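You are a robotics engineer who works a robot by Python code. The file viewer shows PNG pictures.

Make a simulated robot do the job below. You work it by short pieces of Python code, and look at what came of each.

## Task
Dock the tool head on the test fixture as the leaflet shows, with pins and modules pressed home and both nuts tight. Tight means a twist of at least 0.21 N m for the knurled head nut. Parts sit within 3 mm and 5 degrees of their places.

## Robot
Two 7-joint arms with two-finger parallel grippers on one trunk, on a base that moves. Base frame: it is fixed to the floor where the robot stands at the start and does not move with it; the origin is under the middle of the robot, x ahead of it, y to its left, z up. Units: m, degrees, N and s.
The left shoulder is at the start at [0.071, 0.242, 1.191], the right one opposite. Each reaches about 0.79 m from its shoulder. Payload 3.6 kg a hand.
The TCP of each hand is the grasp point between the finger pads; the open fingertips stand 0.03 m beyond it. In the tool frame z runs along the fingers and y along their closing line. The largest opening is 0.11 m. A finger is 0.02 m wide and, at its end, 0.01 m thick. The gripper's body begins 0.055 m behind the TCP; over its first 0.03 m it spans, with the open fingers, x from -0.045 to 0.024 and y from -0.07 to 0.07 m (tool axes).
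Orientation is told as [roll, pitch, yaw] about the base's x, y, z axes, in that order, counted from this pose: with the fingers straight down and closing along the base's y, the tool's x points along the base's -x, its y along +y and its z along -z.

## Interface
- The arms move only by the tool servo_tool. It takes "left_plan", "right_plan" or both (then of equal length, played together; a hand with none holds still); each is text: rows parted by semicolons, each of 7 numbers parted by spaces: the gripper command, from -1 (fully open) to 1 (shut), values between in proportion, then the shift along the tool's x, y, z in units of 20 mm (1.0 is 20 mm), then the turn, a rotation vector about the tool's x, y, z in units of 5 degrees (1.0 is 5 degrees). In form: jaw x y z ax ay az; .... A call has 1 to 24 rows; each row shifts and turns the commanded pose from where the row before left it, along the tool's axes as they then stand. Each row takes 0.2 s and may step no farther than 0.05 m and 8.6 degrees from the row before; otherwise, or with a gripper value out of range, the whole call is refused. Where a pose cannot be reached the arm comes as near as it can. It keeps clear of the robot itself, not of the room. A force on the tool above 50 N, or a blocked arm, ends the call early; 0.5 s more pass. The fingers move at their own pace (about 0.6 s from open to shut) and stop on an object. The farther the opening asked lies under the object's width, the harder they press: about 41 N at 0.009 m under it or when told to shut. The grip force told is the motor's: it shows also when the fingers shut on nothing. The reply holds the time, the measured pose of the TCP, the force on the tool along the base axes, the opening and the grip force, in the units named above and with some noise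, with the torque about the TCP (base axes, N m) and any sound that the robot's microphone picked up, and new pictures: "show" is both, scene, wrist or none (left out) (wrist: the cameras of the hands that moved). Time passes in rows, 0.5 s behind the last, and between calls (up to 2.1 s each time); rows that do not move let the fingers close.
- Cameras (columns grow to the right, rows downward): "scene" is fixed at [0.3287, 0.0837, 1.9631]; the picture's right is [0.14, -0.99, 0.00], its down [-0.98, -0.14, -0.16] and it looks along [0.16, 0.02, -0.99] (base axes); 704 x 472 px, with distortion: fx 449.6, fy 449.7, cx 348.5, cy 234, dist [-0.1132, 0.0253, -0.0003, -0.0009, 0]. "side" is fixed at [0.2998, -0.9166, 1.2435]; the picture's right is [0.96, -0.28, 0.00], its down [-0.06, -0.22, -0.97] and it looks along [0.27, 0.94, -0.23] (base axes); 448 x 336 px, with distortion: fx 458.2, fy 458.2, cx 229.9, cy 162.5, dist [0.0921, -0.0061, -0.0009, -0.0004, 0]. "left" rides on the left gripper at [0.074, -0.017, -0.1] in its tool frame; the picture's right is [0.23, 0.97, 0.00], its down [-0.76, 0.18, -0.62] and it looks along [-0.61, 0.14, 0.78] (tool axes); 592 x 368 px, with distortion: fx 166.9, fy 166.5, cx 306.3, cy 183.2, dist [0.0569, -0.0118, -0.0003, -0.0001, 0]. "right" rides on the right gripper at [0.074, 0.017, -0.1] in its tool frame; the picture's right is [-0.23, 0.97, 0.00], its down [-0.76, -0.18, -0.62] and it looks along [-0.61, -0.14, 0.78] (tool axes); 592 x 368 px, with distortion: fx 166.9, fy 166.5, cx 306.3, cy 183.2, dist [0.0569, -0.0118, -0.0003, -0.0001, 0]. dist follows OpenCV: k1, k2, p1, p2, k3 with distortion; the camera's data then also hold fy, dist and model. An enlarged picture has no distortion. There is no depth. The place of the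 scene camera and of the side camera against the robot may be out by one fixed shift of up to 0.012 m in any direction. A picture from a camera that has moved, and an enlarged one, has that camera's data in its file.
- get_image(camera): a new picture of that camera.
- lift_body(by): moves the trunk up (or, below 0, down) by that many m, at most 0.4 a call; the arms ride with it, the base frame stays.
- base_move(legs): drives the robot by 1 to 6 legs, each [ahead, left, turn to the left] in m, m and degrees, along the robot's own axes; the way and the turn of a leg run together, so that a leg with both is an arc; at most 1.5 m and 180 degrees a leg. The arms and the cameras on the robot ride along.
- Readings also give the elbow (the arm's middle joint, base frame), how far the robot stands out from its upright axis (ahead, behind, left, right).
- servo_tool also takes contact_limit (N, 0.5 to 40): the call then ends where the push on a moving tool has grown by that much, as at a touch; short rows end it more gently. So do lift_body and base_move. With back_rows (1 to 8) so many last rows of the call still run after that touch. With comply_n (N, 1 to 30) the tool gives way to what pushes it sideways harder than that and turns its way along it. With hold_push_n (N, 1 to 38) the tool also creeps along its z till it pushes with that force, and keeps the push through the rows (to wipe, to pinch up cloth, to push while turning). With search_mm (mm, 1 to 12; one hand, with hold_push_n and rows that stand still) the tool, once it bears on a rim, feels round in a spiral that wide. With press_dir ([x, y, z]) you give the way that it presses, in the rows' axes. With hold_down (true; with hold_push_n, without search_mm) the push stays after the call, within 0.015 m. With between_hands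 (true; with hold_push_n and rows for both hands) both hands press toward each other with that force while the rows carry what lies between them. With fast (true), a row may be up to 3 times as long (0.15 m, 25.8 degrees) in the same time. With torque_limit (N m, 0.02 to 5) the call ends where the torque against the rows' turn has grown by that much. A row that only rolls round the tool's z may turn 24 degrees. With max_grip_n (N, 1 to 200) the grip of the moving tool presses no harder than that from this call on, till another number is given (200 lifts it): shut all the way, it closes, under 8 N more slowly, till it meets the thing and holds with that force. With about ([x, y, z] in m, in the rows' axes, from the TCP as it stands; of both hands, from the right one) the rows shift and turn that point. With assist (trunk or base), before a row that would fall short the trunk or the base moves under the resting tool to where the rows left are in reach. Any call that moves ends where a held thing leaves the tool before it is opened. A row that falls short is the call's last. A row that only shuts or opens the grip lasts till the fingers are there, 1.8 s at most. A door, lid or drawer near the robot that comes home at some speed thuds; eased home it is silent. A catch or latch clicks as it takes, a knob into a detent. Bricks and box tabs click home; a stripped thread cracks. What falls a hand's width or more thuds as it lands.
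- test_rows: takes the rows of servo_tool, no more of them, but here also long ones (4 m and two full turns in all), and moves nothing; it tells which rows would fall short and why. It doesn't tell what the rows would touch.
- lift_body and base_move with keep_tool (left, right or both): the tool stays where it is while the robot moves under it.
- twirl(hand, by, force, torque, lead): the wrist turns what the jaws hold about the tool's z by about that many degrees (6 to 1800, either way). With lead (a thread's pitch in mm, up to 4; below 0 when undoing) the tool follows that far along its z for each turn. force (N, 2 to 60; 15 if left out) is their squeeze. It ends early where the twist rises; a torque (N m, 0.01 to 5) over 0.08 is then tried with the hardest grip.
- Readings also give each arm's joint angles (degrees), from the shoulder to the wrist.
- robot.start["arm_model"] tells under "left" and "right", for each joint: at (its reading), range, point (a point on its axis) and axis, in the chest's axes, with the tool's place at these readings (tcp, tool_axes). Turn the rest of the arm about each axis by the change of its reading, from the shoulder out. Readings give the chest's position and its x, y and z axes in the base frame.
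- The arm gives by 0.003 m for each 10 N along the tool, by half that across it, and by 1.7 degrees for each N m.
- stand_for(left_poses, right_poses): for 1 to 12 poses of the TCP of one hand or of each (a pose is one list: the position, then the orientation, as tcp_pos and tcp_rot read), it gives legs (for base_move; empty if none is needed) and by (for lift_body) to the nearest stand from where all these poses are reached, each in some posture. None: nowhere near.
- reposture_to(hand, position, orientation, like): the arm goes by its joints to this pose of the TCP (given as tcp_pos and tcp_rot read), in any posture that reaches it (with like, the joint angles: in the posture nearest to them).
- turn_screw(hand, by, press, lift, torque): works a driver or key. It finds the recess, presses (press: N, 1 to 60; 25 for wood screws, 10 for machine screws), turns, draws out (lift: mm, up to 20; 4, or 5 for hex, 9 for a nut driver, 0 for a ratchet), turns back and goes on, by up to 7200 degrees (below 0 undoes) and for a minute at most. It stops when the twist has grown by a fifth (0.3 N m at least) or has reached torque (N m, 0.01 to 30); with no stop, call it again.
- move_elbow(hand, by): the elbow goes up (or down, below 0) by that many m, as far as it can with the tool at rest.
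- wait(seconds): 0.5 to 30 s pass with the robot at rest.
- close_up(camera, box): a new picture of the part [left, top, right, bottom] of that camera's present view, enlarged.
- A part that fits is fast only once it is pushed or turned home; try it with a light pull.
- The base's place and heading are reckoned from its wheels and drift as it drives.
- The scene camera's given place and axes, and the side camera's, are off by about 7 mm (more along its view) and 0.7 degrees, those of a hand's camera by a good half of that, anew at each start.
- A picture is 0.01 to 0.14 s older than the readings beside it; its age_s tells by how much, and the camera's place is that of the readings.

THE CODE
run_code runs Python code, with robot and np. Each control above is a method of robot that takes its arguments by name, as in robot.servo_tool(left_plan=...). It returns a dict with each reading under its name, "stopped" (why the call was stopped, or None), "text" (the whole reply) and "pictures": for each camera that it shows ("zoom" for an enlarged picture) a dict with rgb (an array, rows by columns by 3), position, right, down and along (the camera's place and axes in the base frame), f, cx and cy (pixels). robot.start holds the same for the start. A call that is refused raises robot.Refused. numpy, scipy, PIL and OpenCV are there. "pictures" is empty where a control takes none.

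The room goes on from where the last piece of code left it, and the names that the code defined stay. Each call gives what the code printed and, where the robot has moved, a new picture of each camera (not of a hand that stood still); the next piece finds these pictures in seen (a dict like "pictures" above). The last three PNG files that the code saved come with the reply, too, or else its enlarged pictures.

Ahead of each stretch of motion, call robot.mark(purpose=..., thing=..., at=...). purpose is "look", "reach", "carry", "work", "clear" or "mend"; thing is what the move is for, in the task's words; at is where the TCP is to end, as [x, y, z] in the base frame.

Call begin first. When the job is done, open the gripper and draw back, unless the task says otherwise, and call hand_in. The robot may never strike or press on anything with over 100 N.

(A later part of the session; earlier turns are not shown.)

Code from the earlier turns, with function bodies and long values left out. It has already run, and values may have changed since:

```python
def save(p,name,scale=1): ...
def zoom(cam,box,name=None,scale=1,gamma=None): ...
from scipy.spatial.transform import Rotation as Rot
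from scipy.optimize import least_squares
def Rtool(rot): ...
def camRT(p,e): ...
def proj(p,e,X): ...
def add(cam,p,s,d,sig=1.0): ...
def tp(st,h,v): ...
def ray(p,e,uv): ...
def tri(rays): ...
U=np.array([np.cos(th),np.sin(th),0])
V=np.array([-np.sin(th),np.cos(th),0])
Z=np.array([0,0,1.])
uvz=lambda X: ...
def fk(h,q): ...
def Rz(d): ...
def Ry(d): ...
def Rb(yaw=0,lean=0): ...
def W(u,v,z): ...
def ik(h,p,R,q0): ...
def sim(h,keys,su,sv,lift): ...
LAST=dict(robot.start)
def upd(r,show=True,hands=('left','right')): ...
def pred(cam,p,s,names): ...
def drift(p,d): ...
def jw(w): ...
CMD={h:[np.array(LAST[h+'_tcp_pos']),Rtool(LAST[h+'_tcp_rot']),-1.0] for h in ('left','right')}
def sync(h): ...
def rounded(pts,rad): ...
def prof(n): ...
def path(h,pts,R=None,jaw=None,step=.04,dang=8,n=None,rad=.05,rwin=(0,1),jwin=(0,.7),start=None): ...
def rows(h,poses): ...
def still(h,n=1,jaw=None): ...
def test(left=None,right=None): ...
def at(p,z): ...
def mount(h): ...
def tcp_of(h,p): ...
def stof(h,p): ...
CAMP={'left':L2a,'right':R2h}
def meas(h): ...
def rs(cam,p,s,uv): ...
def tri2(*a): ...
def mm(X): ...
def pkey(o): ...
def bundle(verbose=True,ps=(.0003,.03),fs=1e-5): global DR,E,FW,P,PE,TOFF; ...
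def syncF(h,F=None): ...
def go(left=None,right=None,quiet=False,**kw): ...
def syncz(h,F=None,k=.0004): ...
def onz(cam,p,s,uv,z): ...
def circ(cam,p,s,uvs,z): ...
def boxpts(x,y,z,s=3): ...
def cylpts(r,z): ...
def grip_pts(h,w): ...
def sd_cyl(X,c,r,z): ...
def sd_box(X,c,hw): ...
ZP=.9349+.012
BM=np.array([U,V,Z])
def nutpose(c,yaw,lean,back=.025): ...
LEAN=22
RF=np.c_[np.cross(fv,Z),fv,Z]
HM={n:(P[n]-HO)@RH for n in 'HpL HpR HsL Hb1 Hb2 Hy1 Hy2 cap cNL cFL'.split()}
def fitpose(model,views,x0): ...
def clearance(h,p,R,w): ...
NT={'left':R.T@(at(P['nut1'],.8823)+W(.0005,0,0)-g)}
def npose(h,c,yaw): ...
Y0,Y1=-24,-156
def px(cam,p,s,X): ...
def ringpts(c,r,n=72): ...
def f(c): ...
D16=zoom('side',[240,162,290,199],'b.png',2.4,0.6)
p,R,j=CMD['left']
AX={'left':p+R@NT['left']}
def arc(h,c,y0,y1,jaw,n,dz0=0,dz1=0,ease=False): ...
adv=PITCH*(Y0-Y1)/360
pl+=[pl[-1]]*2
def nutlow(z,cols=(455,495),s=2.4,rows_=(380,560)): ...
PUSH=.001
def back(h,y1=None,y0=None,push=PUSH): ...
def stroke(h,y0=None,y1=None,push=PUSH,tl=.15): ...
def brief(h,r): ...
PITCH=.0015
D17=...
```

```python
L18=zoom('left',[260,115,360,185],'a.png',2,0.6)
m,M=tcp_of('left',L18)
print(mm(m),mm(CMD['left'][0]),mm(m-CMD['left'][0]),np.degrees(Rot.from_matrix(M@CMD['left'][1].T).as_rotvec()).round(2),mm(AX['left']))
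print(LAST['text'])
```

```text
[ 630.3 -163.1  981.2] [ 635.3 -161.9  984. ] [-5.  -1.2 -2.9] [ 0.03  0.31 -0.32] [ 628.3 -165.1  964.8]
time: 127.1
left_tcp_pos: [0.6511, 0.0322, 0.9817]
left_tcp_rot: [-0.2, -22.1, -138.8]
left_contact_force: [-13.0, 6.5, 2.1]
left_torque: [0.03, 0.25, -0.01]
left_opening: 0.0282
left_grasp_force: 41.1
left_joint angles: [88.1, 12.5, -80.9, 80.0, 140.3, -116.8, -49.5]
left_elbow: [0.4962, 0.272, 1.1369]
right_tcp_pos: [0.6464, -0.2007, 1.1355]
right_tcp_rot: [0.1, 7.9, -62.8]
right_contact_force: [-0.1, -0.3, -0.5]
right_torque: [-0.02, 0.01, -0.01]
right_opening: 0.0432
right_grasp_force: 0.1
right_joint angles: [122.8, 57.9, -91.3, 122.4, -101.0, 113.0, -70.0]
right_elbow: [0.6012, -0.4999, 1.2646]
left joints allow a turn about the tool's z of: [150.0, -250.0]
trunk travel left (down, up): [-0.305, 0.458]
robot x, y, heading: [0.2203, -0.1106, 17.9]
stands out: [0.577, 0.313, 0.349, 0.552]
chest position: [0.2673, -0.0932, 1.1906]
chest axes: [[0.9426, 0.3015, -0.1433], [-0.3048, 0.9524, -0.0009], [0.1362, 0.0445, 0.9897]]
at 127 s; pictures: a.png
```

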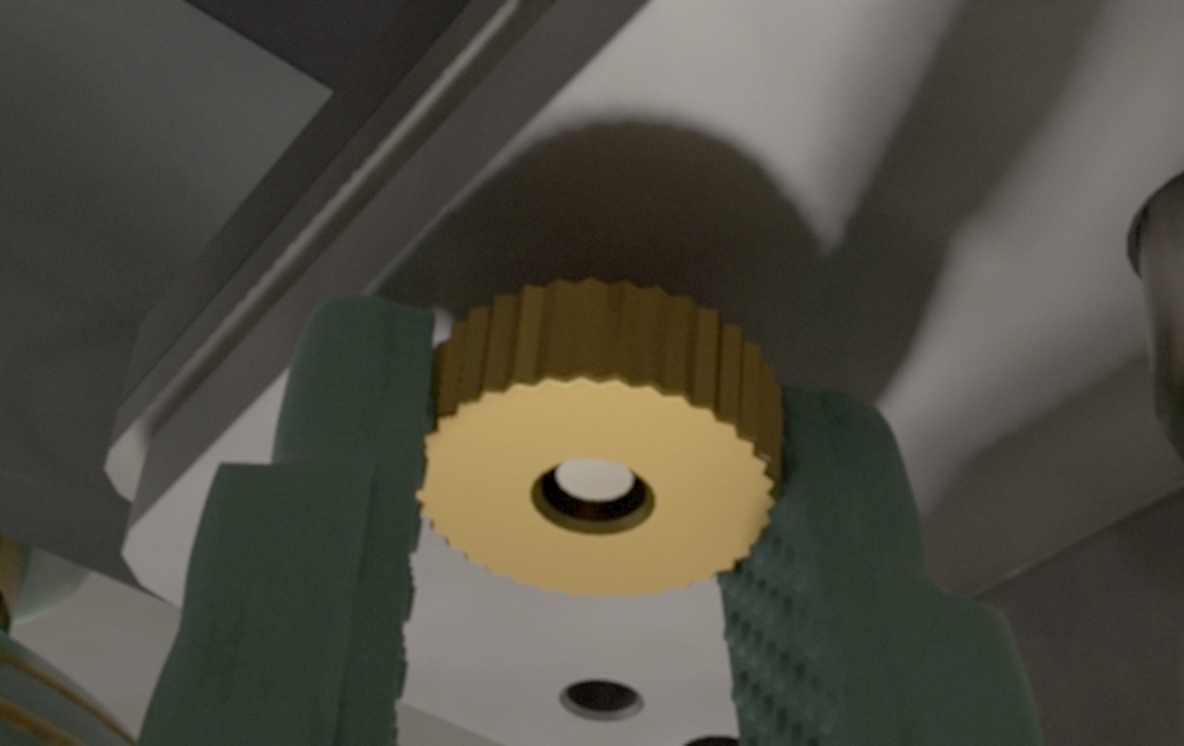

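```python
def best(h): return (meas(h)[0]+np.array(LAST[h+'_tcp_pos']))/2
CMD['left'][0]=W(.6330,-.1657,.9806)
AX['left']=W(.6272,-.1655,.9633)
def back(h,y1=None,y0=None):
    y1=Y1 if y1 is None else y1; y0=Y0 if y0 is None else y0
    c=AX[h]; o=jw(.038)
    pl=[[*npose(h,c,y1),o]]*2+arc(h,c,y1,y0,o,max(2,int(np.ceil(abs(y1-y0)/14.7))),ease=True)
    r=go(**{h:pl},fast=True,quiet=True)
    print('   off',mm(best(h)-CMD[h][0])); CMD[h][0]=CMD[h][0]+.7*(best(h)-CMD[h][0])
    return r
def stroke(h,y0=None,y1=None,push=.0003,tl=.15,n=16):
    y1=Y1 if y1 is None else y1; y0=Y0 if y0 is None else y0
    a=PITCH*(y0-y1)/360
    pl=[[*npose(h,AX[h],y0),jw(.018)]]*2+arc(h,AX[h],y0,y1,jw(.018),n,-push,-push-a)
    r=go(**{h:pl},torque_limit=tl,quiet=True)
    if not r['stopped']: AX[h]=AX[h]-Z*a
    return r
PITCH=.00125
for i in range(2):
    r=back('left'); brief('left',r)
    if r['stopped']: break
    r=stroke('left'); brief('left',r)
    D17=zoom('side',[240,162,290,199],'b.png',2.4,0.6); print(nutlow(D17),nutlow(D17,(350,370)))
    if r['stopped']: break
```

```text
off [-0.1 -2.2 -0.8]
129.7 None [ 619.9 -165.2  981.1] [0.2, -22.4, -6.7] F [-0.5 -0.  -0.7] T [-0.01, -0.01, -0.02] 0.038 0.1 []
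133.8 None [ 632.3 -164.9  983.3] [0.0, -22.5, -138.8] F [-6.3  1.1  0.6] T [0.1, 0.24, 0.01] 0.0282 40.9 []
514.9684768211921 464.7376744186047
   off [ 0.5 -1.8  0. ]
137.2 None [ 619.5 -164.2  981.3] [-0.1, -22.5, -6.4] F [0.2 0.4 0.2] T [0.02, 0.04, -0.02] 0.0378 0.1 []
141.2 None [ 631.9 -162.8  983.1] [0.1, -22.5, -138.7] F [-3.4 -2.1  1.9] T [0.06, 0.15, 0.04] 0.0279 40.7 []
520.203 468.1875
at 141 s; pictures: scene, side, b.png
```

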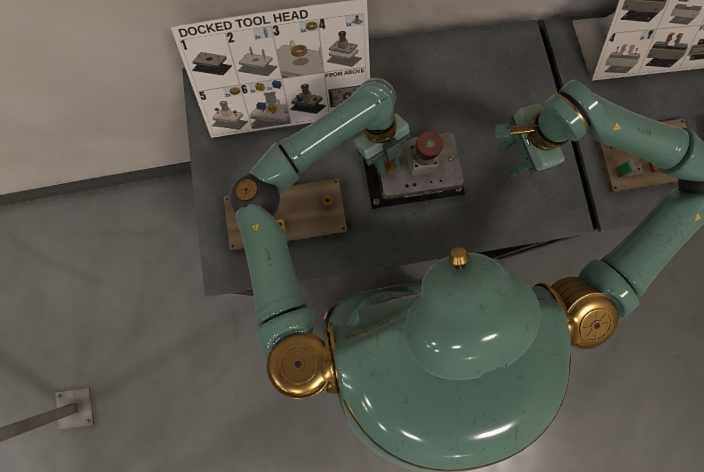

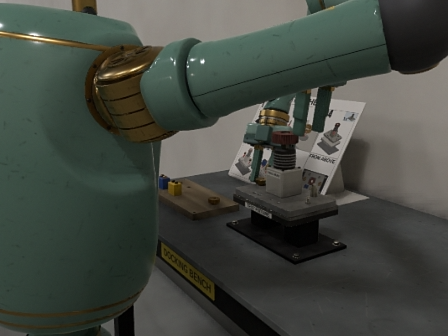

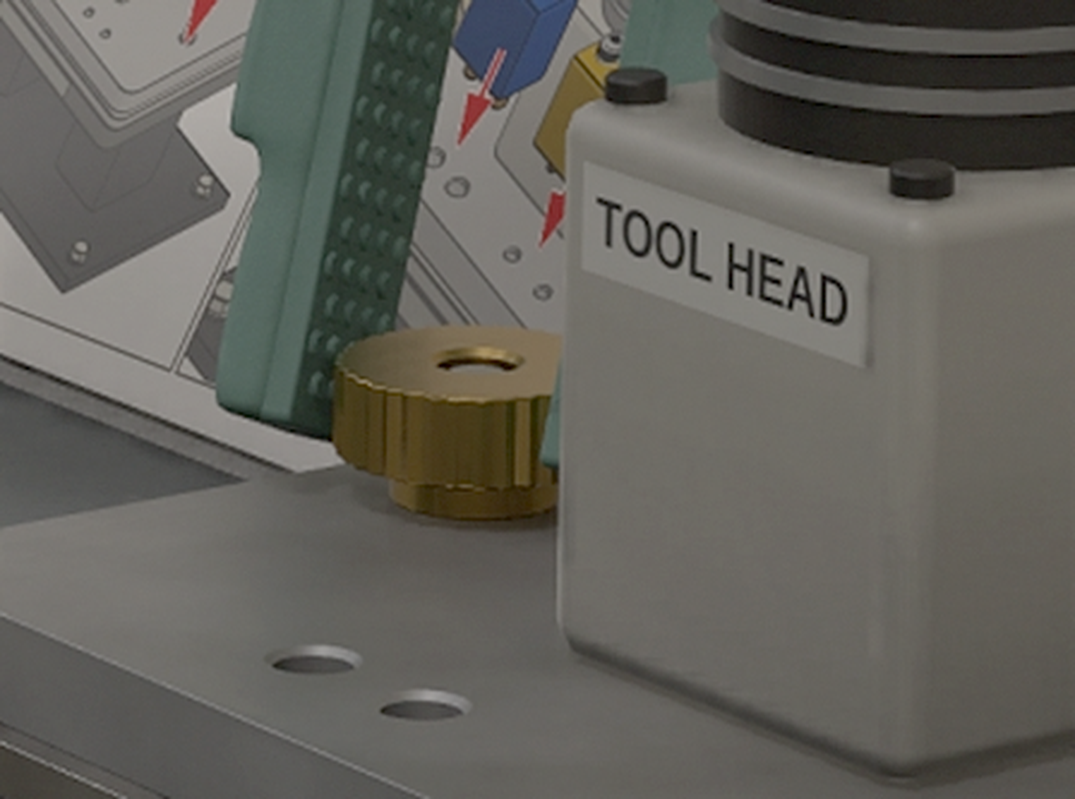

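```python
def yawof(h):
    y=meas(h)[1][:,1]; return np.degrees(np.arctan2(-y@U,y@V))
def twist(h,r):
    F=np.array(r[h+'_contact_force']); T=np.array(r[h+'_torque']); a=-(meas(h)[1]@NT[h])
    return (T+np.cross(a,F))[2]
def stroke(h,y0=None,y1=None,push=.0003,tl=.15,n=16,**kw):
    y1=Y1 if y1 is None else y1; y0=Y0 if y0 is None else y0
    a=PITCH*(y0-y1)/360
    pl=[[*npose(h,AX[h],y0),jw(.018)]]*2+arc(h,AX[h],y0,y1,jw(.018),n,-push,-push-a)
    r=go(**{h:pl},torque_limit=tl,quiet=True,**kw)
    if not r['stopped']: AX[h]=AX[h]-Z*a
    else:
        y=yawof(h); AX[h]=AX[h]-Z*PITCH*(y0-y)/360; CMD[h]=[*npose(h,AX[h],y),jw(.018)]
    return r
AX['left']=AX['left']+W(-.0004,0,0)
for i in range(2):
    r=back('left'); brief('left',r)
    if r['stopped']: break
    r=stroke('left',n=22,max_grip_n=18); brief('left',r); print('twist',twist('left',r),yawof('left'))
    D17=zoom('side',[240,162,290,199],'b.png',2.4,0.6); print(nutlow(D17,(350,370)))
    if r['stopped']: break
```

```text
off [ 0.9  0.  -2.1]
144.8 None [ 620.3 -162.4  979.4] [0.0, -22.5, -6.5] F [0.1 0.3 0.6] T [-0.03, 0.01, 0.0] 0.0381 0.1 []
149.9 stopped in row 22 (left hand): the torque grew by the amount asked; the commanded pose is now the measured one [ 632.6 -161.4  980.9] [0.2, -22.0, -123.0] F [ 2.3 -1.6 -0.2] T [0.02, -0.07, -0.13] 0.0285 15.0 []
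twist -0.15070705593853953 -140.1462759754837
473.592
at 150 s; pictures: scene, left, side, b.png
```

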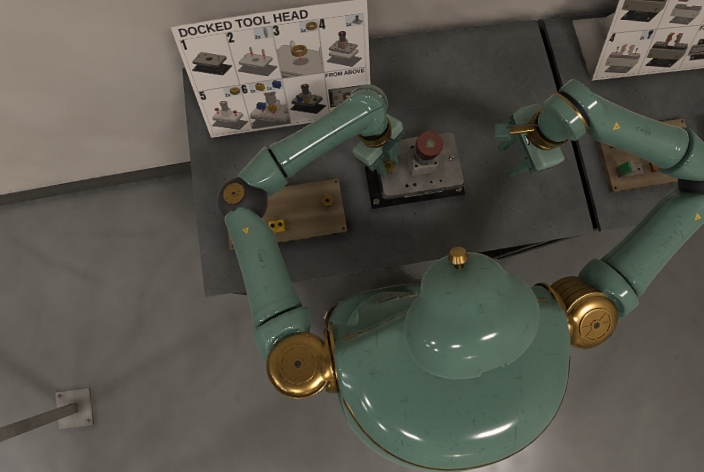

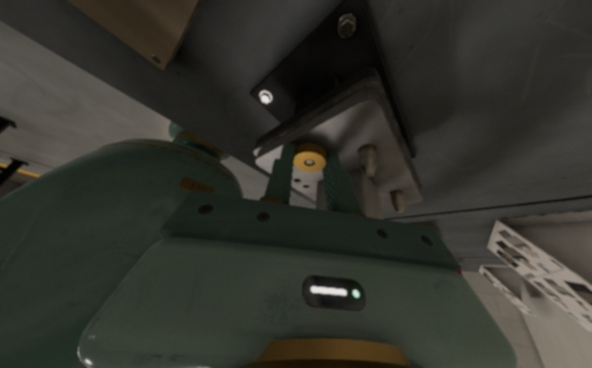

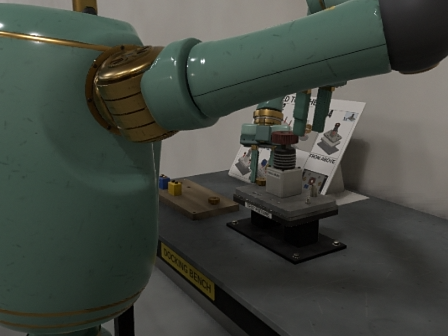

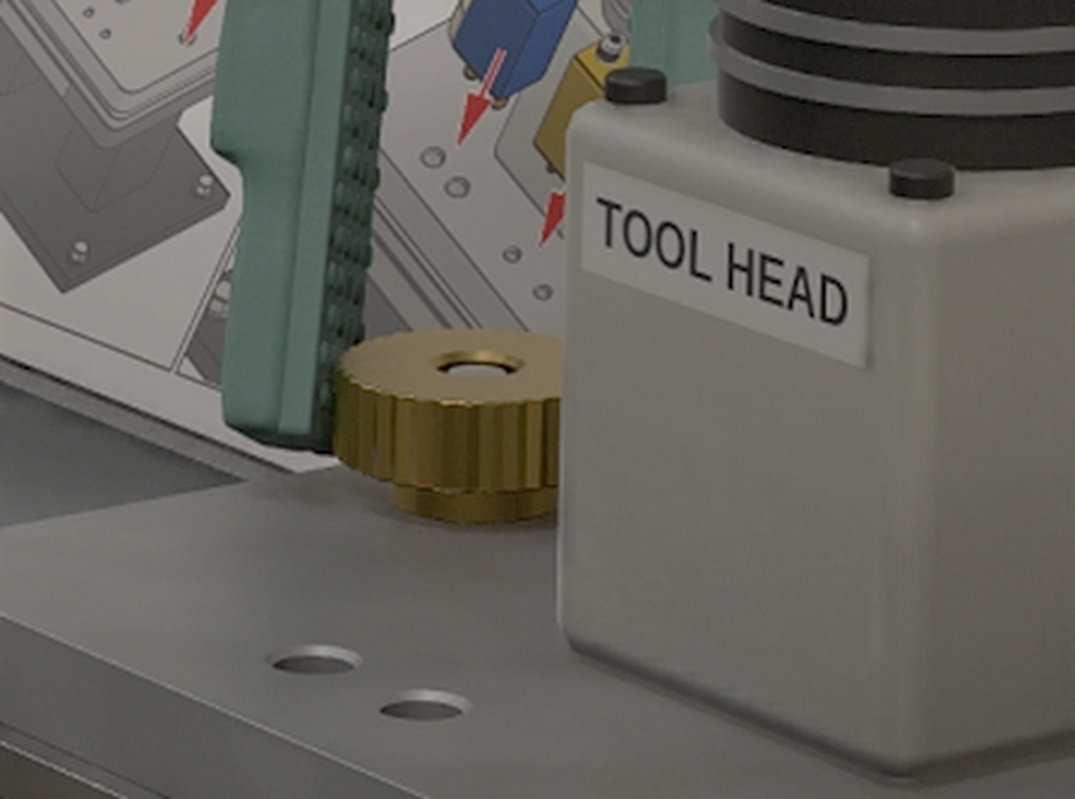

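```python
def tighten(h,target=.32,ylim=-158):
    y=yawof(h); y=np.degrees(np.arctan2(-CMD[h][1][:,1]@U,CMD[h][1][:,1]@V)); first=True
    while y-2>=ylim:
        y-=2
        r=go(**{h:[[*npose(h,AX[h],y),jw(.018)]]*(2 if first else 1)},quiet=True,max_grip_n=200); first=False
        tw=twist(h,r); print(round(y,1),round(yawof(h),1),'twist',round(tw,3),end=' '); brief(h,r)
        if tw>=target or r['stopped']: break
    return y,tw
yL,tw=tighten('left')
D17=zoom('side',[240,162,290,199],'b.png',2.4,0.6)
```

```text
-142.1 -141.5 twist 0.195 150.6 None [ 632.6 -161.5  980.9] [0.2, -21.9, -124.2] F [1.1 0.1 0.6] T [0.03, -0.14, 0.2] 0.0282 39.8 []
-144.1 -143.3 twist 0.27 151.1 None [ 632.8 -161.7  980.9] [0.1, -21.9, -126.1] F [ 1.7 -0.4  0.8] T [-0.05, 0.03, 0.28] 0.0282 38.9 []
-146.1 -145.6 twist 0.291 151.6 None [ 632.4 -162.4  982.1] [0.1, -21.9, -128.3] F [-0.2  0.1 -0.5] T [0.02, -0.04, 0.29] 0.0282 39.8 []
-148.1 -147.2 twist 0.334 152.1 None [ 632.4 -162.6  982.1] [0.2, -21.8, -129.9] F [ 1.2 -0.2 -0.1] T [0.02, -0.04, 0.34] 0.0282 39.3 []
at 152 s; pictures: scene, left, side, b.png
```

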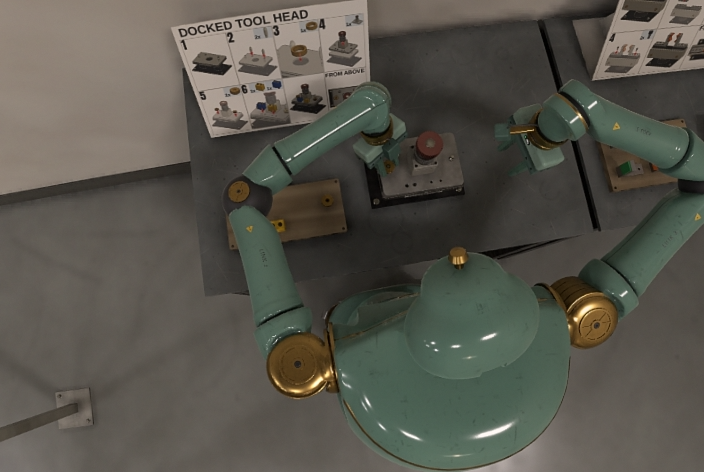

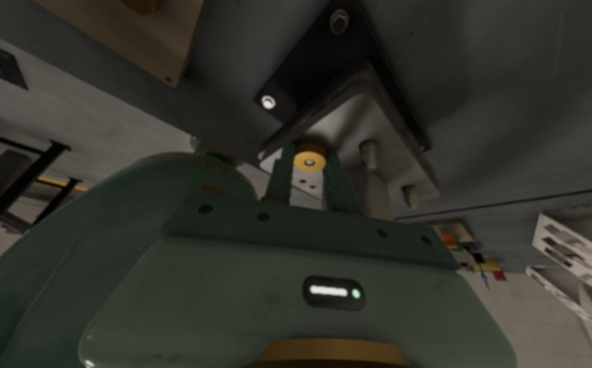

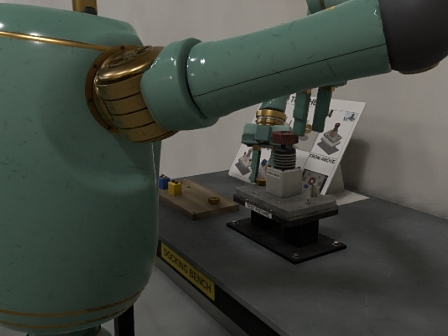

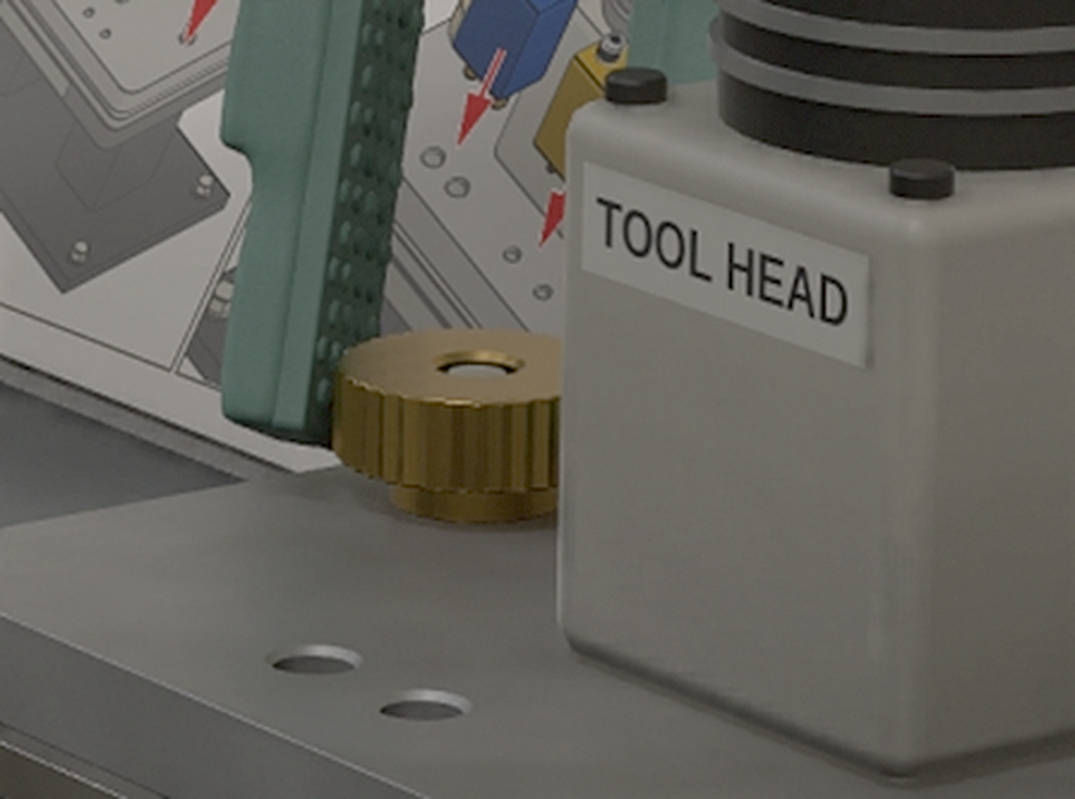

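```python
yL-=2
r=go([[*npose('left',AX['left'],yL),jw(.018)]],quiet=True); print('twist',twist('left',r)); brief('left',r)
MB=(HM['Hb1']+HM['Hb2'])/2; MY=(HM['Hy1']+HM['Hy2'])/2
for nm,o in (('blue',MB),('yellow',MY)):
    c=at(P['ctr'],ZP+.021)+RF@o
    print(nm,[(l,round(clearance('left',*nutpose(c,0,l,.018),44),1)) for l in (18,20,22,25,28)])
def armclear(h,q):
    CHn=np.array(LAST['chest axes']).T; CPn=np.array(LAST['chest position'])
    _,_,pts=fk(h,q); pts=[CHn@p+CPn for p in pts]
    seg=np.vstack([np.linspace(pts[3],pts[4],10),np.linspace(pts[4],pts[5],25)])
    X=((seg-at(P['ctr'],ZP))*1000)@BM.T
    return round(sd_cyl(X,(0,0),28.5,(0,134)).min()),mm(pts[3]).round(),mm(pts[5]).round()
def qfor(h,p,R,q0):
    CHn=np.array(LAST['chest axes']).T; CPn=np.array(LAST['chest position'])
    return ik(h,CHn.T@(p-CPn),CHn.T@R,np.array(q0,float))
for yaw in (-100,-130,-150,-165):
    p,R=nutpose(at(P['nut2'],.8743),yaw,-LEAN,.03)
    for q0 in ([84,-5,-95,82,-129,79,-13],[70,-5,-70,82,-129,79,-13]):
        q,e=qfor('right',p,R,q0); print(yaw,q.round(),round(e,1),armclear('right',q))
```

```text
twist 0.3862413643837942
152.6 None [ 632.5 -162.9  982.1] [0.2, -22.0, -131.9] F [0.1 1.  0. ] T [0.02, -0.02, 0.38] 0.0282 39.7 []
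blue [(18, np.float64(3.3)), (20, np.float64(6.1)), (22, np.float64(5.8)), (25, np.float64(5.4)), (28, np.float64(5.1))]
yellow [(18, np.float64(3.5)), (20, np.float64(6.3)), (22, np.float64(6.0)), (25, np.float64(5.6)), (28, np.float64(5.3))]
-100 [  84.    0.  -95.   90. -129.   75.   -8.] 0.0 (22, array([ 552., -383., 1111.]), array([ 575.,  -96., 1078.]))
-100 [  79.    0.  -89.   90. -136.   81.  -13.] 0.0 (24, array([ 545., -384., 1086.]), array([ 575.,  -96., 1078.]))
-130 [  85.   -3.  -98.   93. -144.   83.   29.] 0.0 (39, array([ 551., -365., 1116.]), array([ 537.,  -78., 1078.]))
-130 [  81.   -3.  -94.   93. -150.   88.   24.] 0.0 (39, array([ 546., -367., 1095.]), array([ 537.,  -78., 1078.]))
-150 [  87.   -8. -100.   92. -150.   90.   49.] 0.0 (47, array([ 548., -340., 1125.]), array([ 518.,  -56., 1078.]))
-150 [  84.   -7.  -97.   92. -154.   94.   46.] 0.0 (44, array([ 545., -343., 1108.]), array([ 518.,  -56., 1078.]))
-165 [  88.  -12. -102.   88. -151.   96.   62.] 0.0 (56, array([ 544., -319., 1132.]), array([ 510.,  -36., 1078.]))
-165 [  85.  -11.  -99.   88. -155.  100.   59.] 0.0 (52, array([ 541., -322., 1118.]), array([ 510.,  -36., 1078.]))
at 153 s; pictures: scene, side
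```

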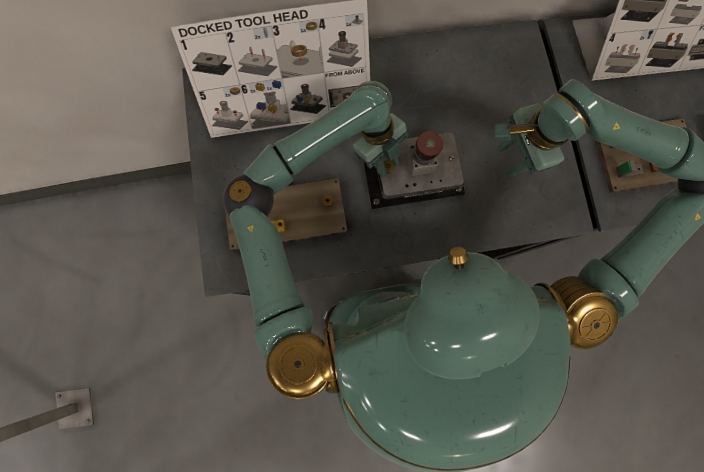

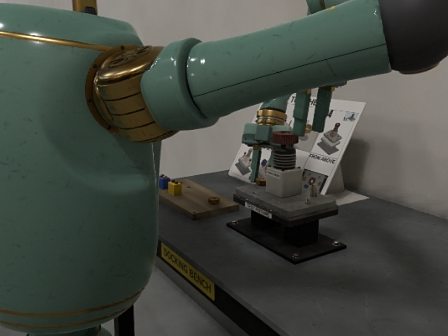

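```python
cp0=list(LAST['chest position'])
for lift in (.1,.14):
    LAST['chest position']=[cp0[0],cp0[1],cp0[2]+lift]; print('lift',lift)
    for yaw in (-110,-130,-150):
        p,R=nutpose(at(P['nut2'],.8743),yaw,-LEAN,.03)
        for q0 in ([84,-5,-105,82,-129,79,13],[50,-5,-70,82,-149,79,-13]):
            q,e=qfor('right',p,R,q0); print(yaw,q.round(),round(e,1),armclear('right',q))
    for yaw in (-24,-90,-156):
        q,e=qfor('right',*nutpose(at(P['stR'],.955),yaw,-LEAN,.03),[80,35,-92,100,-120,85,-140-yaw]); print('stR',yaw,q.round(),round(e,1),armclear('right',q))
    for nm,c,q0 in (('blue',at(P['b1'],.889),[50,80,-80,125,55,-60,75]),('yel',at(P['y1'],.889),[50,70,-80,125,55,-60,75]),('pb',at(P['ctr'],ZP+.021)+RF@MB,[75,10,-90,100,80,-110,130]),('py',at(P['ctr'],ZP+.021)+RF@MY,[75,0,-90,100,80,-110,130])):
        q,e=qfor('left',*nutpose(c,0,23,.018),q0); print(nm,q.round(),round(e,1),armclear('left',q))
LAST['chest position']=cp0
p,R,_=CMD['left']; print([(dz,round(clearance('left',p+Z*dz,R,38))) for dz in (0,.01,.02,.03,.04,.05,.06,.08,.1)])
print([(dz,round(clearance('left',p-R[:,2]*dz,R,38))) for dz in (0,.01,.02,.03,.04,.05,.06,.08,.1)])
```

```text
lift 0.1
-110 [  78.   -3. -107.   81. -135.   61.    9.] 0.0 (53, array([ 537., -365., 1173.]), array([ 562.,  -93., 1078.]))
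-110 [  64.   -1.  -89.   81. -152.   77.   -6.] 0.0 (52, array([ 507., -375., 1113.]), array([ 562.,  -93., 1078.]))
-130 [  78.   -6. -108.   83. -146.   68.   35.] 0.0 (65, array([ 535., -351., 1175.]), array([ 537.,  -78., 1078.]))
-130 [  66.   -3.  -94.   83. -160.   80.   20.] 0.0 (63, array([ 510., -363., 1120.]), array([ 537.,  -78., 1078.]))
-150 [  79.  -10. -111.   81. -152.   76.   56.] 0.0 (78, array([ 531., -328., 1179.]), array([ 518.,  -56., 1078.]))
-150 [  69.   -8. -100.   81. -164.   86.   44.] 0.0 (70, array([ 513., -340., 1135.]), array([ 518.,  -56., 1078.]))
stR -24 [  86.   34.  -95.   88. -109.   99. -135.] 0.0 (130, array([ 518., -564., 1227.]), array([ 701., -350., 1159.]))
stR -90 [  77.   50.  -87.  109. -116.   74.  -54.] 0.0 (151, array([ 460., -631., 1209.]), array([ 626., -399., 1159.]))
stR -156 [  82.   48.  -98.  124. -153.   81.   38.] 0.0 (130, array([ 472., -622., 1219.]), array([ 551., -350., 1159.]))
blue [ 46.  81. -81. 126.  47. -58.  82.] 0.0 (434, array([ 297.,  374., 1231.]), array([ 464.,  192., 1080.]))
yel [ 46.  70. -80. 130.  48. -75.  95.] 0.0 (370, array([ 330.,  355., 1188.]), array([ 464.,  123., 1080.]))
pb [  76.    6.  -95.  108.   84. -117.  141.] 0.0 (130, array([ 537.,   75., 1170.]), array([ 497., -211., 1159.]))
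py [  75.   -5.  -94.   97.   84. -117.  140.] 0.0 (120, array([ 531.,   16., 1168.]), array([ 497., -271., 1159.]))
lift 0.14
-110 [  73.   -5. -108.   75. -136.   57.    7.] 0.0 (62, array([ 525., -357., 1189.]), array([ 562.,  -93., 1078.]))
-110 [  60.   -3.  -90.   75. -152.   71.   -8.] 0.0 (62, array([ 492., -368., 1136.]), array([ 562.,  -93., 1078.]))
-130 [  73.   -7. -110.   77. -148.   64.   34.] 0.0 (76, array([ 522., -345., 1190.]), array([ 537.,  -78., 1078.]))
-130 [  61.   -5.  -95.   77. -161.   75.   20.] 0.0 (75, array([ 495., -358., 1141.]), array([ 537.,  -78., 1078.]))
-150 [  73.  -12. -112.   75. -153.   72.   56.] 0.0 (90, array([ 517., -322., 1193.]), array([ 518.,  -56., 1078.]))
-150 [  65.   -9. -102.   75. -164.   79.   46.] 0.0 (84, array([ 501., -334., 1159.]), array([ 518.,  -56., 1078.]))
stR -24 [  81.   33.  -96.   84. -110.   95. -136.] 0.0 (130, array([ 516., -556., 1246.]), array([ 701., -350., 1159.]))
stR -90 [  73.   48.  -88.  105. -117.   70.  -55.] 0.0 (151, array([ 459., -625., 1231.]), array([ 626., -399., 1159.]))
stR -156 [  77.   46.  -99.  120. -157.   77.   39.] 0.0 (130, array([ 470., -617., 1237.]), array([ 551., -350., 1159.]))
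blue [ 42.  76. -82. 120.  41. -55.  84.] 0.0 (434, array([ 306.,  367., 1248.]), array([ 464.,  192., 1080.]))
yel [ 42.  67. -81. 124.  41. -70.  94.] 0.0 (370, array([ 331.,  346., 1207.]), array([ 464.,  123., 1080.]))
pb [  70.    6.  -96.  105.   75. -114.  137.] 0.0 (130, array([ 521.,   77., 1177.]), array([ 497., -211., 1159.]))
py [  69.   -5.  -95.   93.   76. -113.  136.] 0.0 (123, array([ 516.,   17., 1178.]), array([ 497., -271., 1159.]))
[(0, 6), (0.01, 10), (0.02, 14), (0.03, 15), (0.04, 16), (0.05, 16), (0.06, 20), (0.08, 16), (0.1, 16)]
[(0, 6), (0.01, 8), (0.02, 12), (0.03, 13), (0.04, 18), (0.05, 26), (0.06, 29), (0.08, 41), (0.1, 45)]
at 153 s; pictures: none, as the robot has not moved
```

```python
p,R,_=CMD['left']
robot.mark(purpose='clear',thing='nut',at=list(p+Z*.14))
r=go(still('left',1,jw(.038)),quiet=True); brief('left',r)
r=upd(robot.lift_body(by=.14,keep_tool='right'))
print(r['chest position'],r['chest axes'])
for h in ('left','right'):
    CAMP[h]=robot.get_image(camera=h)['pictures'][h]
    print(h,mm(best(h)-CMD[h][0]),np.degrees(Rot.from_matrix(meas(h)[1]@CMD[h][1].T).as_rotvec()).round(2))
    CMD[h][0]=best(h); CMD[h][1]=meas(h)[1]
assert not r['stopped'] and CMD['left'][0][2]>1.1
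ML=23; RM=Rb(0,ML)
BL=at((P['b1']+P['b2'])/2,.8679); YE=at((P['y1']+P['y2'])/2,.8679)
hb=BL+Z*(.021+.034)-RM[:,2]*.018+W(.001,.0005,0)
robot.mark(purpose='reach',thing='blue module',at=list(hb-Z*.034))
pl=path('left',[at(hb,1.06),hb],RM,jaw=jw(.052),rwin=(0,.97),dang=8.4)
print(len(pl),min(clearance('left',p,R,45) for p,R,_ in pl)); test(pl)
r=go(pl)
```

```text
153.1 None [ 632.4 -162.1  982.4] [0.1, -22.0, -132.5] F [-0.4  0.  -0.6] T [-0.01, 0.01, 0.02] 0.0383 0.1 []
t 155.9 stopped: None
  left uvz [ 0.6343 -0.1611  1.1212] rot [0.4, -21.6, -132.6] F [0.9 0.3 0.1] T [-0.02, 0.0, 0.02] open 0.0383 0.0 q [82.8, 11.5, -79.6, 72.4, 138.3, -115.8, -50.3]
  right uvz [ 0.5588 -0.3854  1.1349] rot [0.0, 8.0, -62.8] F [ 0.1 -0.3  1. ] T [-0.01, 0.01, 0.02] open 0.0432 0.0 q [100.9, 56.9, -100.8, 121.1, -111.2, 92.8, -64.3]
[0.2367, -0.1043, 1.3299] [[0.9513, 0.304, -0.0504], [-0.3044, 0.9526, 0.0001], [0.0481, 0.0153, 0.9987]]
left [  0.    0.5 140.3] [-0.05 -0.47  0.42]
right [-1.2 -0.3 -0.8] [ 0.09  0.11 -0.09]
21 25.56187154708377
every row is in reach
t 160.5 stopped: None
  left uvz [0.5395 0.1837 0.9388] rot [-0.1, -22.9, 17.2] F [-0.1 -0.5 -0.6] T [0.0, 0.01, -0.03] open 0.0498 0.0 q [47.4, 75.4, -84.1, 120.3, 52.2, -59.9, 79.6]
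  > left joints allow a turn about the tool's z of: [260.0, -90.0]
  cam tcp [538.8 185.7 940.4] meas-cmd [-0.8  1.7  0.9] [-0.14  0.02 -0.2 ]
at 161 s; pictures: scene, left, side
```

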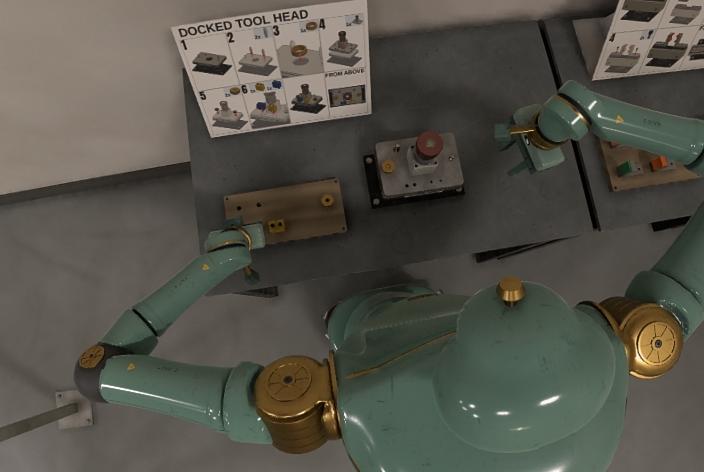

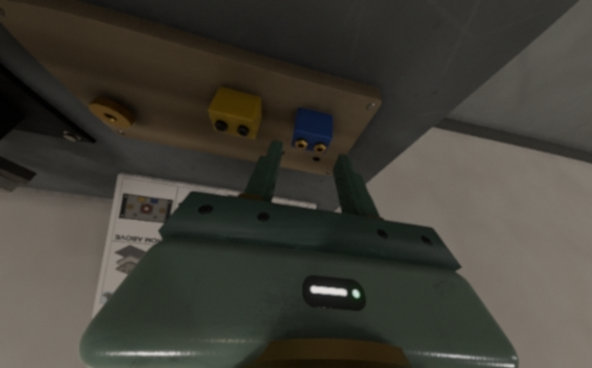

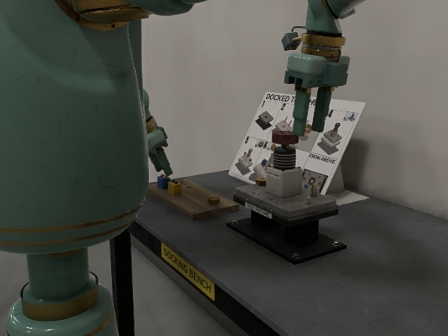

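```python
YP=-125
n2,Rn2=nutpose(at(P['nut2'],.8823+.014),YP,-LEAN,.03)
pr=path('right',[W(.548,-.24,1.135),at(n2,1.1),n2],Rn2,jaw=jw(.042),step=.04,rad=.09,rwin=(0,.75))
for q0 in ([101,57,-110,121,-111,93,-64],[80,57,-85,121,-121,93,-64]):
    q=np.array(q0,float); out=[]
    for p,R,_ in pr+[[n2-Z*.022,Rn2,0]]:
        q,e=qfor('right',p,R,q); out.append((armclear('right',q)[0],round(clearance('right',p,R,44))))
    print(out,q.round())
test(right=pr)
assert min(o[0] for o in out)>68 and min(o[1] for o in out)>20
robot.mark(purpose='reach',thing='nut',at=list(n2-Z*.022))
r=go(right=pr)
print(armclear('right',r['right_joint angles']))
R20=zoom('right',[260,115,360,185],'a.png',2,0.6)
D20=zoom('side',[187,172,242,213],'b.png',2.4,0.6)
pred('right',R20,2,['nut2']); pred('side',D20,2.4,['nut2'])
```

```text
[(281, 95), (271, 73), (260, 45), (250, 29), (242, 23), (235, 32), (230, 57), (226, 85), (217, 100), (199, 110), (173, 112), (145, 106), (118, 106), (103, 105), (97, 104), (88, 100)] [  70.   -8. -111.   69. -136.   56.   23.]
[(281, 95), (271, 73), (260, 45), (250, 29), (242, 23), (235, 32), (227, 57), (220, 85), (211, 100), (193, 110), (168, 112), (142, 106), (116, 106), (101, 105), (97, 104), (88, 100)] [  70.   -8. -111.   69. -136.   56.   23.]
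every row is in reach
t 163.9 stopped: None
  right uvz [ 0.5829 -0.0243  0.9276] rot [0.1, 22.0, -107.7] F [-0.1  0.3 -0.7] T [0.01, 0.01, -0.07] open 0.0432 0.0 q [66.0, -4.9, -100.4, 73.8, -145.5, 67.2, 16.5]
  > right joints allow a turn about the tool's z of: [170.0, -220.0]
  cam tcp [582.3 -24.4 924.9] meas-cmd [-1.1 -0.1  0.7] [-0.06 -0.13  0.  ]
(92, array([ 488., -354., 1185.]), array([ 540.,  -82., 1103.]))
{'nut2': (594, 434)}
{'nut2': (526, 511)}
at 164 s; pictures: scene, right, side, a.png, b.png
```

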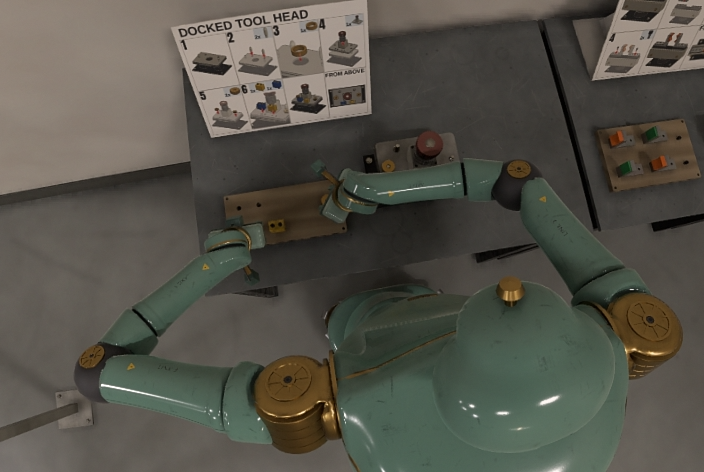

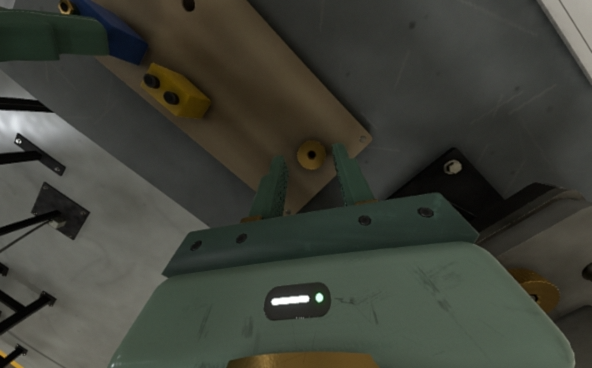

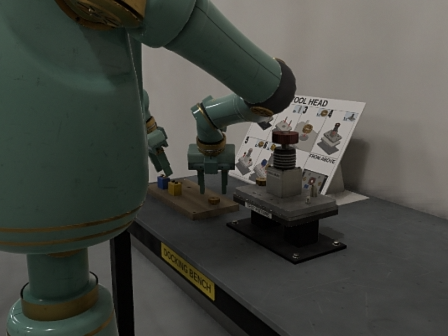

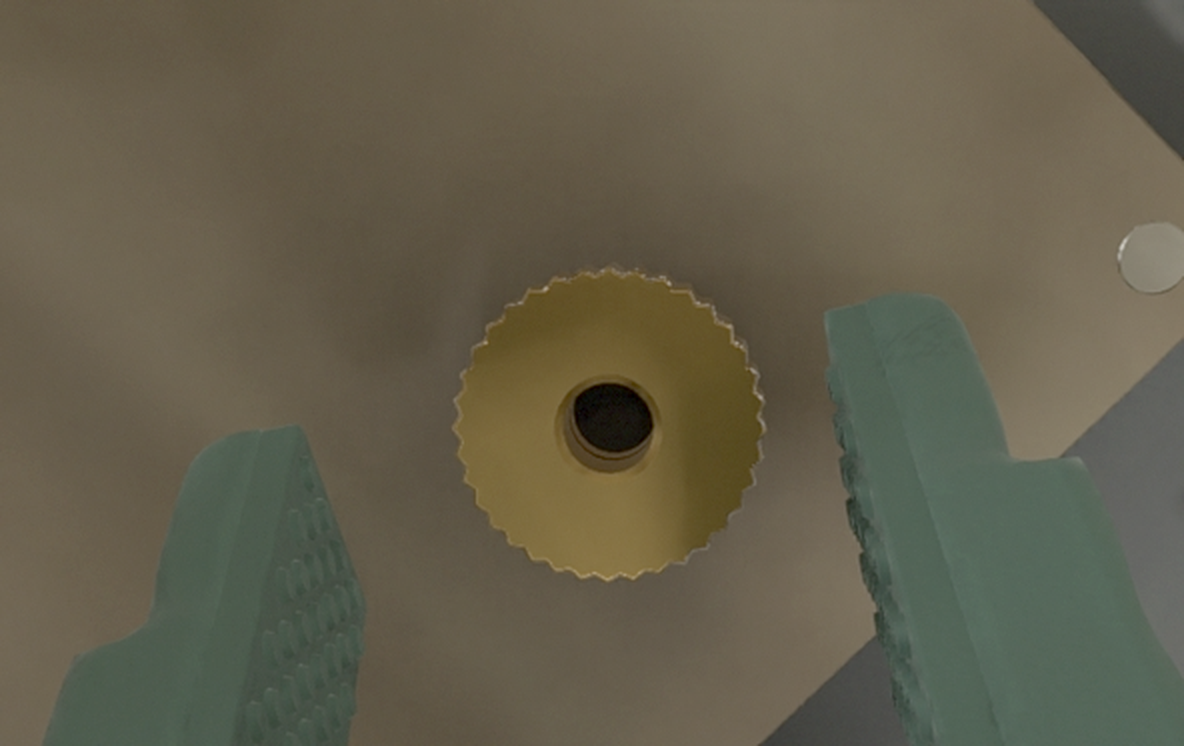

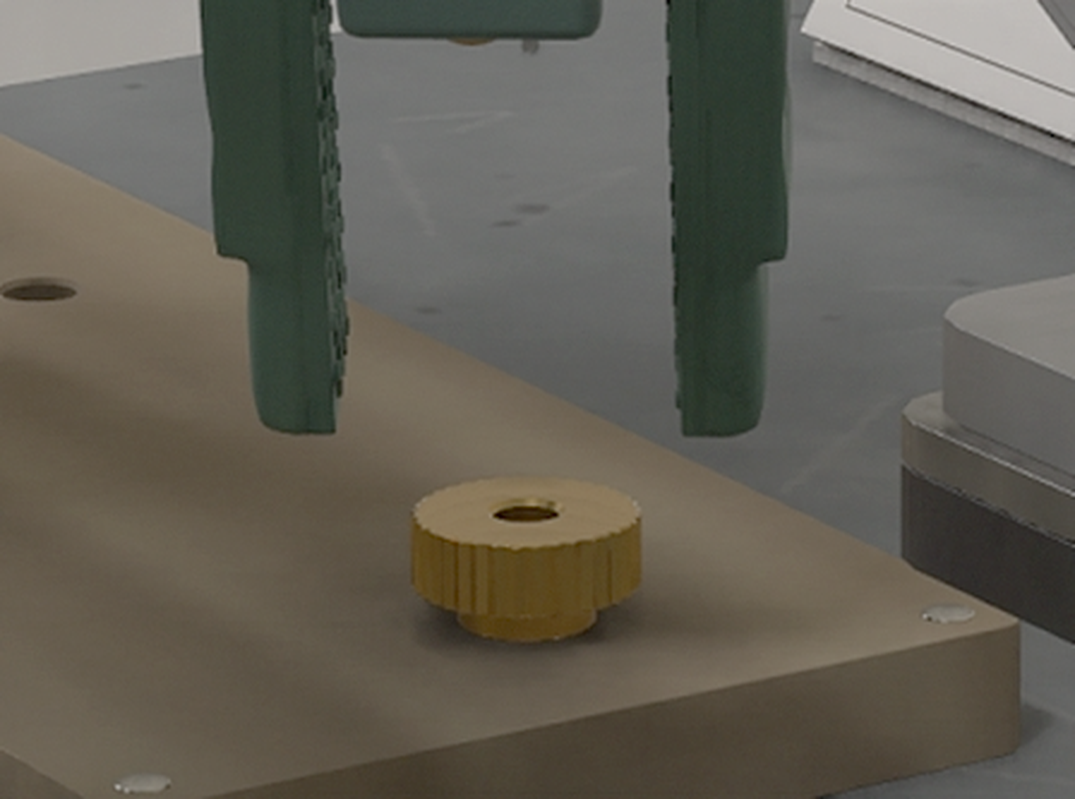

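```python
nt=tri2(('right',R20,2,(609,425)),('side',D20,2.4,(526,511)))
m,M=tcp_of('right',R20)
def f(c):
    k=lambda sx,sy: c+M@[sx*.0095,sy*.0225,0]
    return np.r_[px('right',R20,2,k(-1,-1))-(366,603),px('right',R20,2,k(1,-1))-(301,425),px('right',R20,2,k(1,1))-(824,311),px('side',D20,2.4,k(-1,-1))-(335,433),px('side',D20,2.4,k(-1,1))-(682,435)]
s=least_squares(f,m+M[:,2]*.03,x_scale=.01); tc=s.x
print(s.fun.round(1),mm(nt),mm(tc),(tc-m)@M*1000)
p,R,j=CMD['right']
d=nt-Z*.0089+R[:,0]*.0025-tc; print(mm(d)); assert np.linalg.norm(d[:2])<.006 and -.027<d[2]<-.019
g=p+d
pr=path('right',[g],step=.009); pr+=[[g,R,jw(.018)]]*2
r=go(right=pr)
assert .025<r['right_opening']<.033
NT['right']=np.array([.0008,0,.0217])
print([(y,round(clearance('right',*npose('right',at(P['stR'],ZP+.0145),y),38))) for y in (-16,-20,-24,-30,-45,-60,-75,-90,-105,-120,-135,-150,-156,-160,-164)])
R21=zoom('right',[260,115,360,185],'a.png',2,0.6)
t,Rt=npose('right',at(P['stR'],.961+.0145+.007),Y0)
pr=path('right',[at(g,1.10),W(.548,-.24,1.15),W(.60,-.37,1.11),t+W(0,-.02,.035),t],Rt,step=.036,rad=.07,rwin=(.3,.9))
q=np.array(r['right_joint angles']); out=[]
for p,R,_ in pr:
    q,e=qfor('right',p,R,q); out.append((armclear('right',q)[0],round(clearance('right',p,R,30)),round(e,1)))
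print(len(pr),out); test(right=pr)
```

```text
[-7.2  3.  -8.2 -0.8  2.6  0.8  7.8  3.  10.7  2.9] [590.7 -15.2 882.1] [589.2 -15.3 898.8] [ 0.8149  0.3893 28.3801]
[  2.9   2.1 -24.7]
t 165.6 stopped: None
  right uvz [ 0.5866 -0.0211  0.9012] rot [0.1, 22.0, -107.7] F [-1.   0.5  0.7] T [0.0, 0.04, 0.01] open 0.0283 41.4 q [63.0, -6.8, -100.8, 67.7, -145.1, 63.6, 14.7]
  > left_mean force: [0.24, 0.33, 0.09]
  > right_mean force: [-0.09, -0.3, -0.04]
  > right joints allow a turn about the tool's z of: [170.0, -210.0]
  cam tcp [585.8 -22.  900.4] meas-cmd [-0.5  0.2  1. ] [-0.07 -0.09 -0.02]
[(-16, 6), (-20, 8), (-24, 7), (-30, 6), (-45, 9), (-60, 12), (-75, 12), (-90, 14), (-105, 19), (-120, 23), (-135, 19), (-150, 15), (-156, 14), (-160, 10), (-164, 6)]
24 [(86, 101, np.float64(0.0)), (95, 105, np.float64(0.0)), (112, 108, np.float64(0.0)), (133, 107, np.float64(0.0)), (157, 110, np.float64(0.0)), (181, 117, np.float64(0.0)), (203, 117, np.float64(0.0)), (220, 111, np.float64(0.0)), (226, 102, np.float64(0.0)), (226, 94, np.float64(0.0)), (227, 78, np.float64(0.0)), (231, 63, np.float64(0.0)), (236, 49, np.float64(0.0)), (240, 38, np.float64(0.0)), (243, 33, np.float64(0.0)), (244, 30, np.float64(0.0)), (244, 34, np.float64(0.0)), (243, 43, np.float64(0.0)), (237, 55, np.float64(0.0)), (218, 54, np.float64(0.0)), (192, 41, np.float64(0.0)), (167, 20, np.float64(0.0)), (149, 13, np.float64(0.0)), (141, 10, np.float64(0.0))]
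every row is in reach
at 166 s; pictures: scene, right, side, a.png
```

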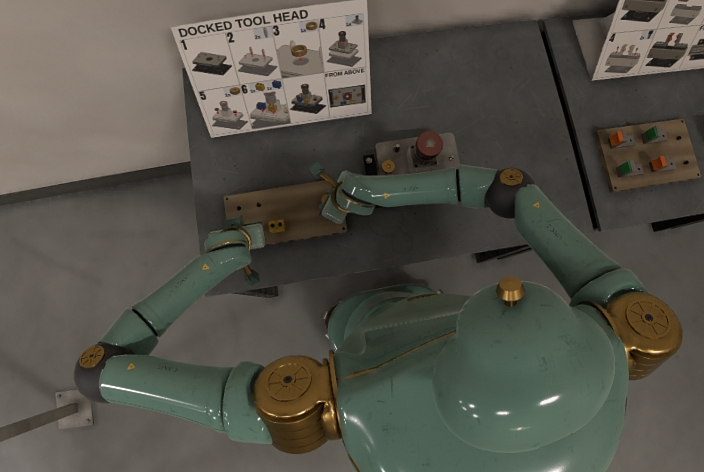

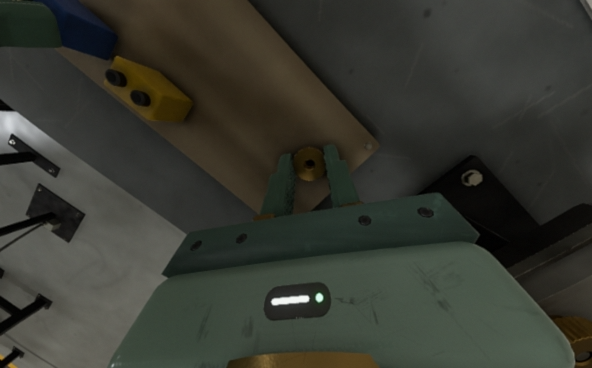

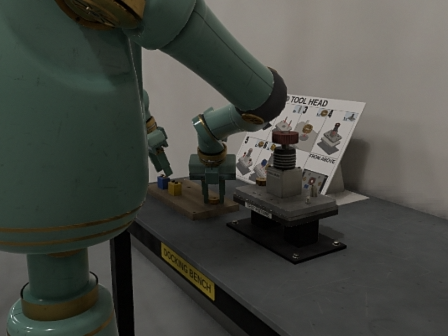

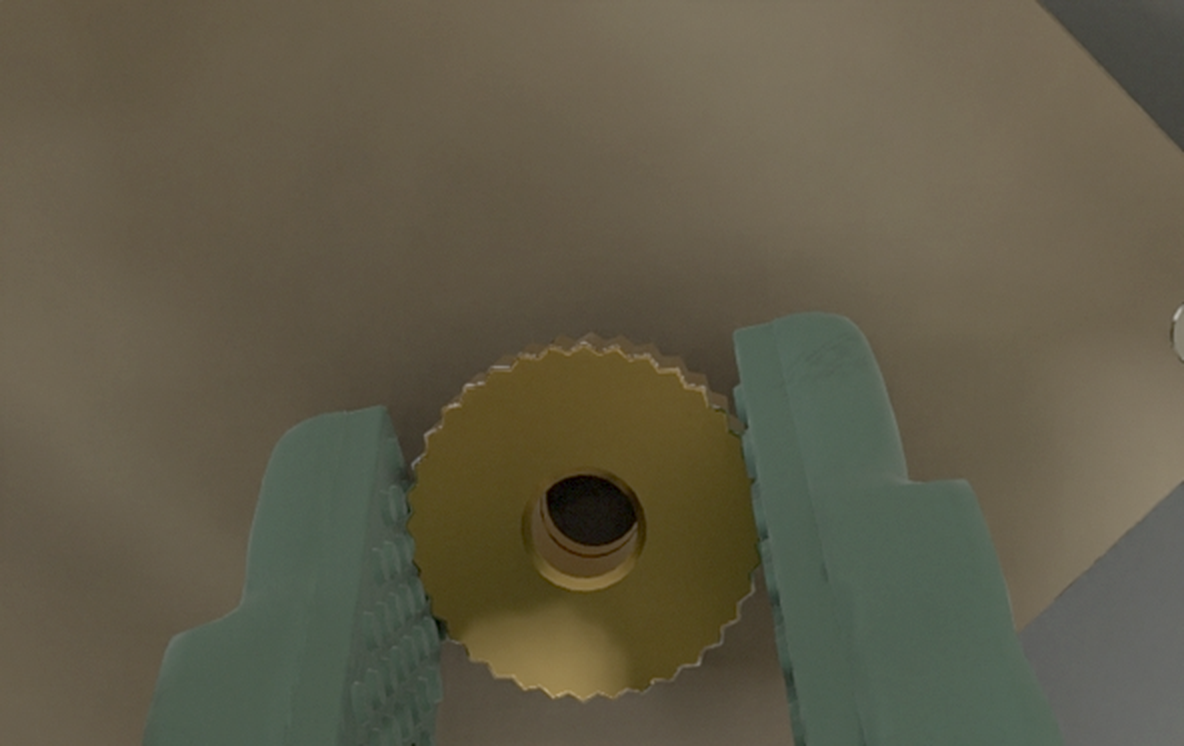

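```python
robot.mark(purpose='carry',thing='nut',at=list(t-Z*.016))
r=go(right=pr)
R22=zoom('right',[260,115,360,185],'a.png',2,0.6)
D22=zoom('side',[283,178,333,215],'b.png',2.4,0.6)
pred('right',R22,2,['stR']); pred('side',D22,2.4,['stR'])
```

```text
t 170.8 stopped: None
  right uvz [ 0.6361 -0.3188  1.0024] rot [0.0, 22.0, -6.7] F [-0.5 -1.1 -1.1] T [0.02, 0.02, -0.01] open 0.0283 41.1 q [84.7, 28.4, -105.3, 75.8, -98.4, 92.2, -140.5]
  > right joints allow a turn about the tool's z of: [320.0, -30.0]
  cam tcp [ 633.8 -320.3 1000.3] meas-cmd [-0.4  0.3 -2. ] [-0.   -0.03 -0.02]
{'stR': (590, 478)}
{'stR': (544, 399)}
at 171 s; pictures: scene, right, side, a.png, b.png
```

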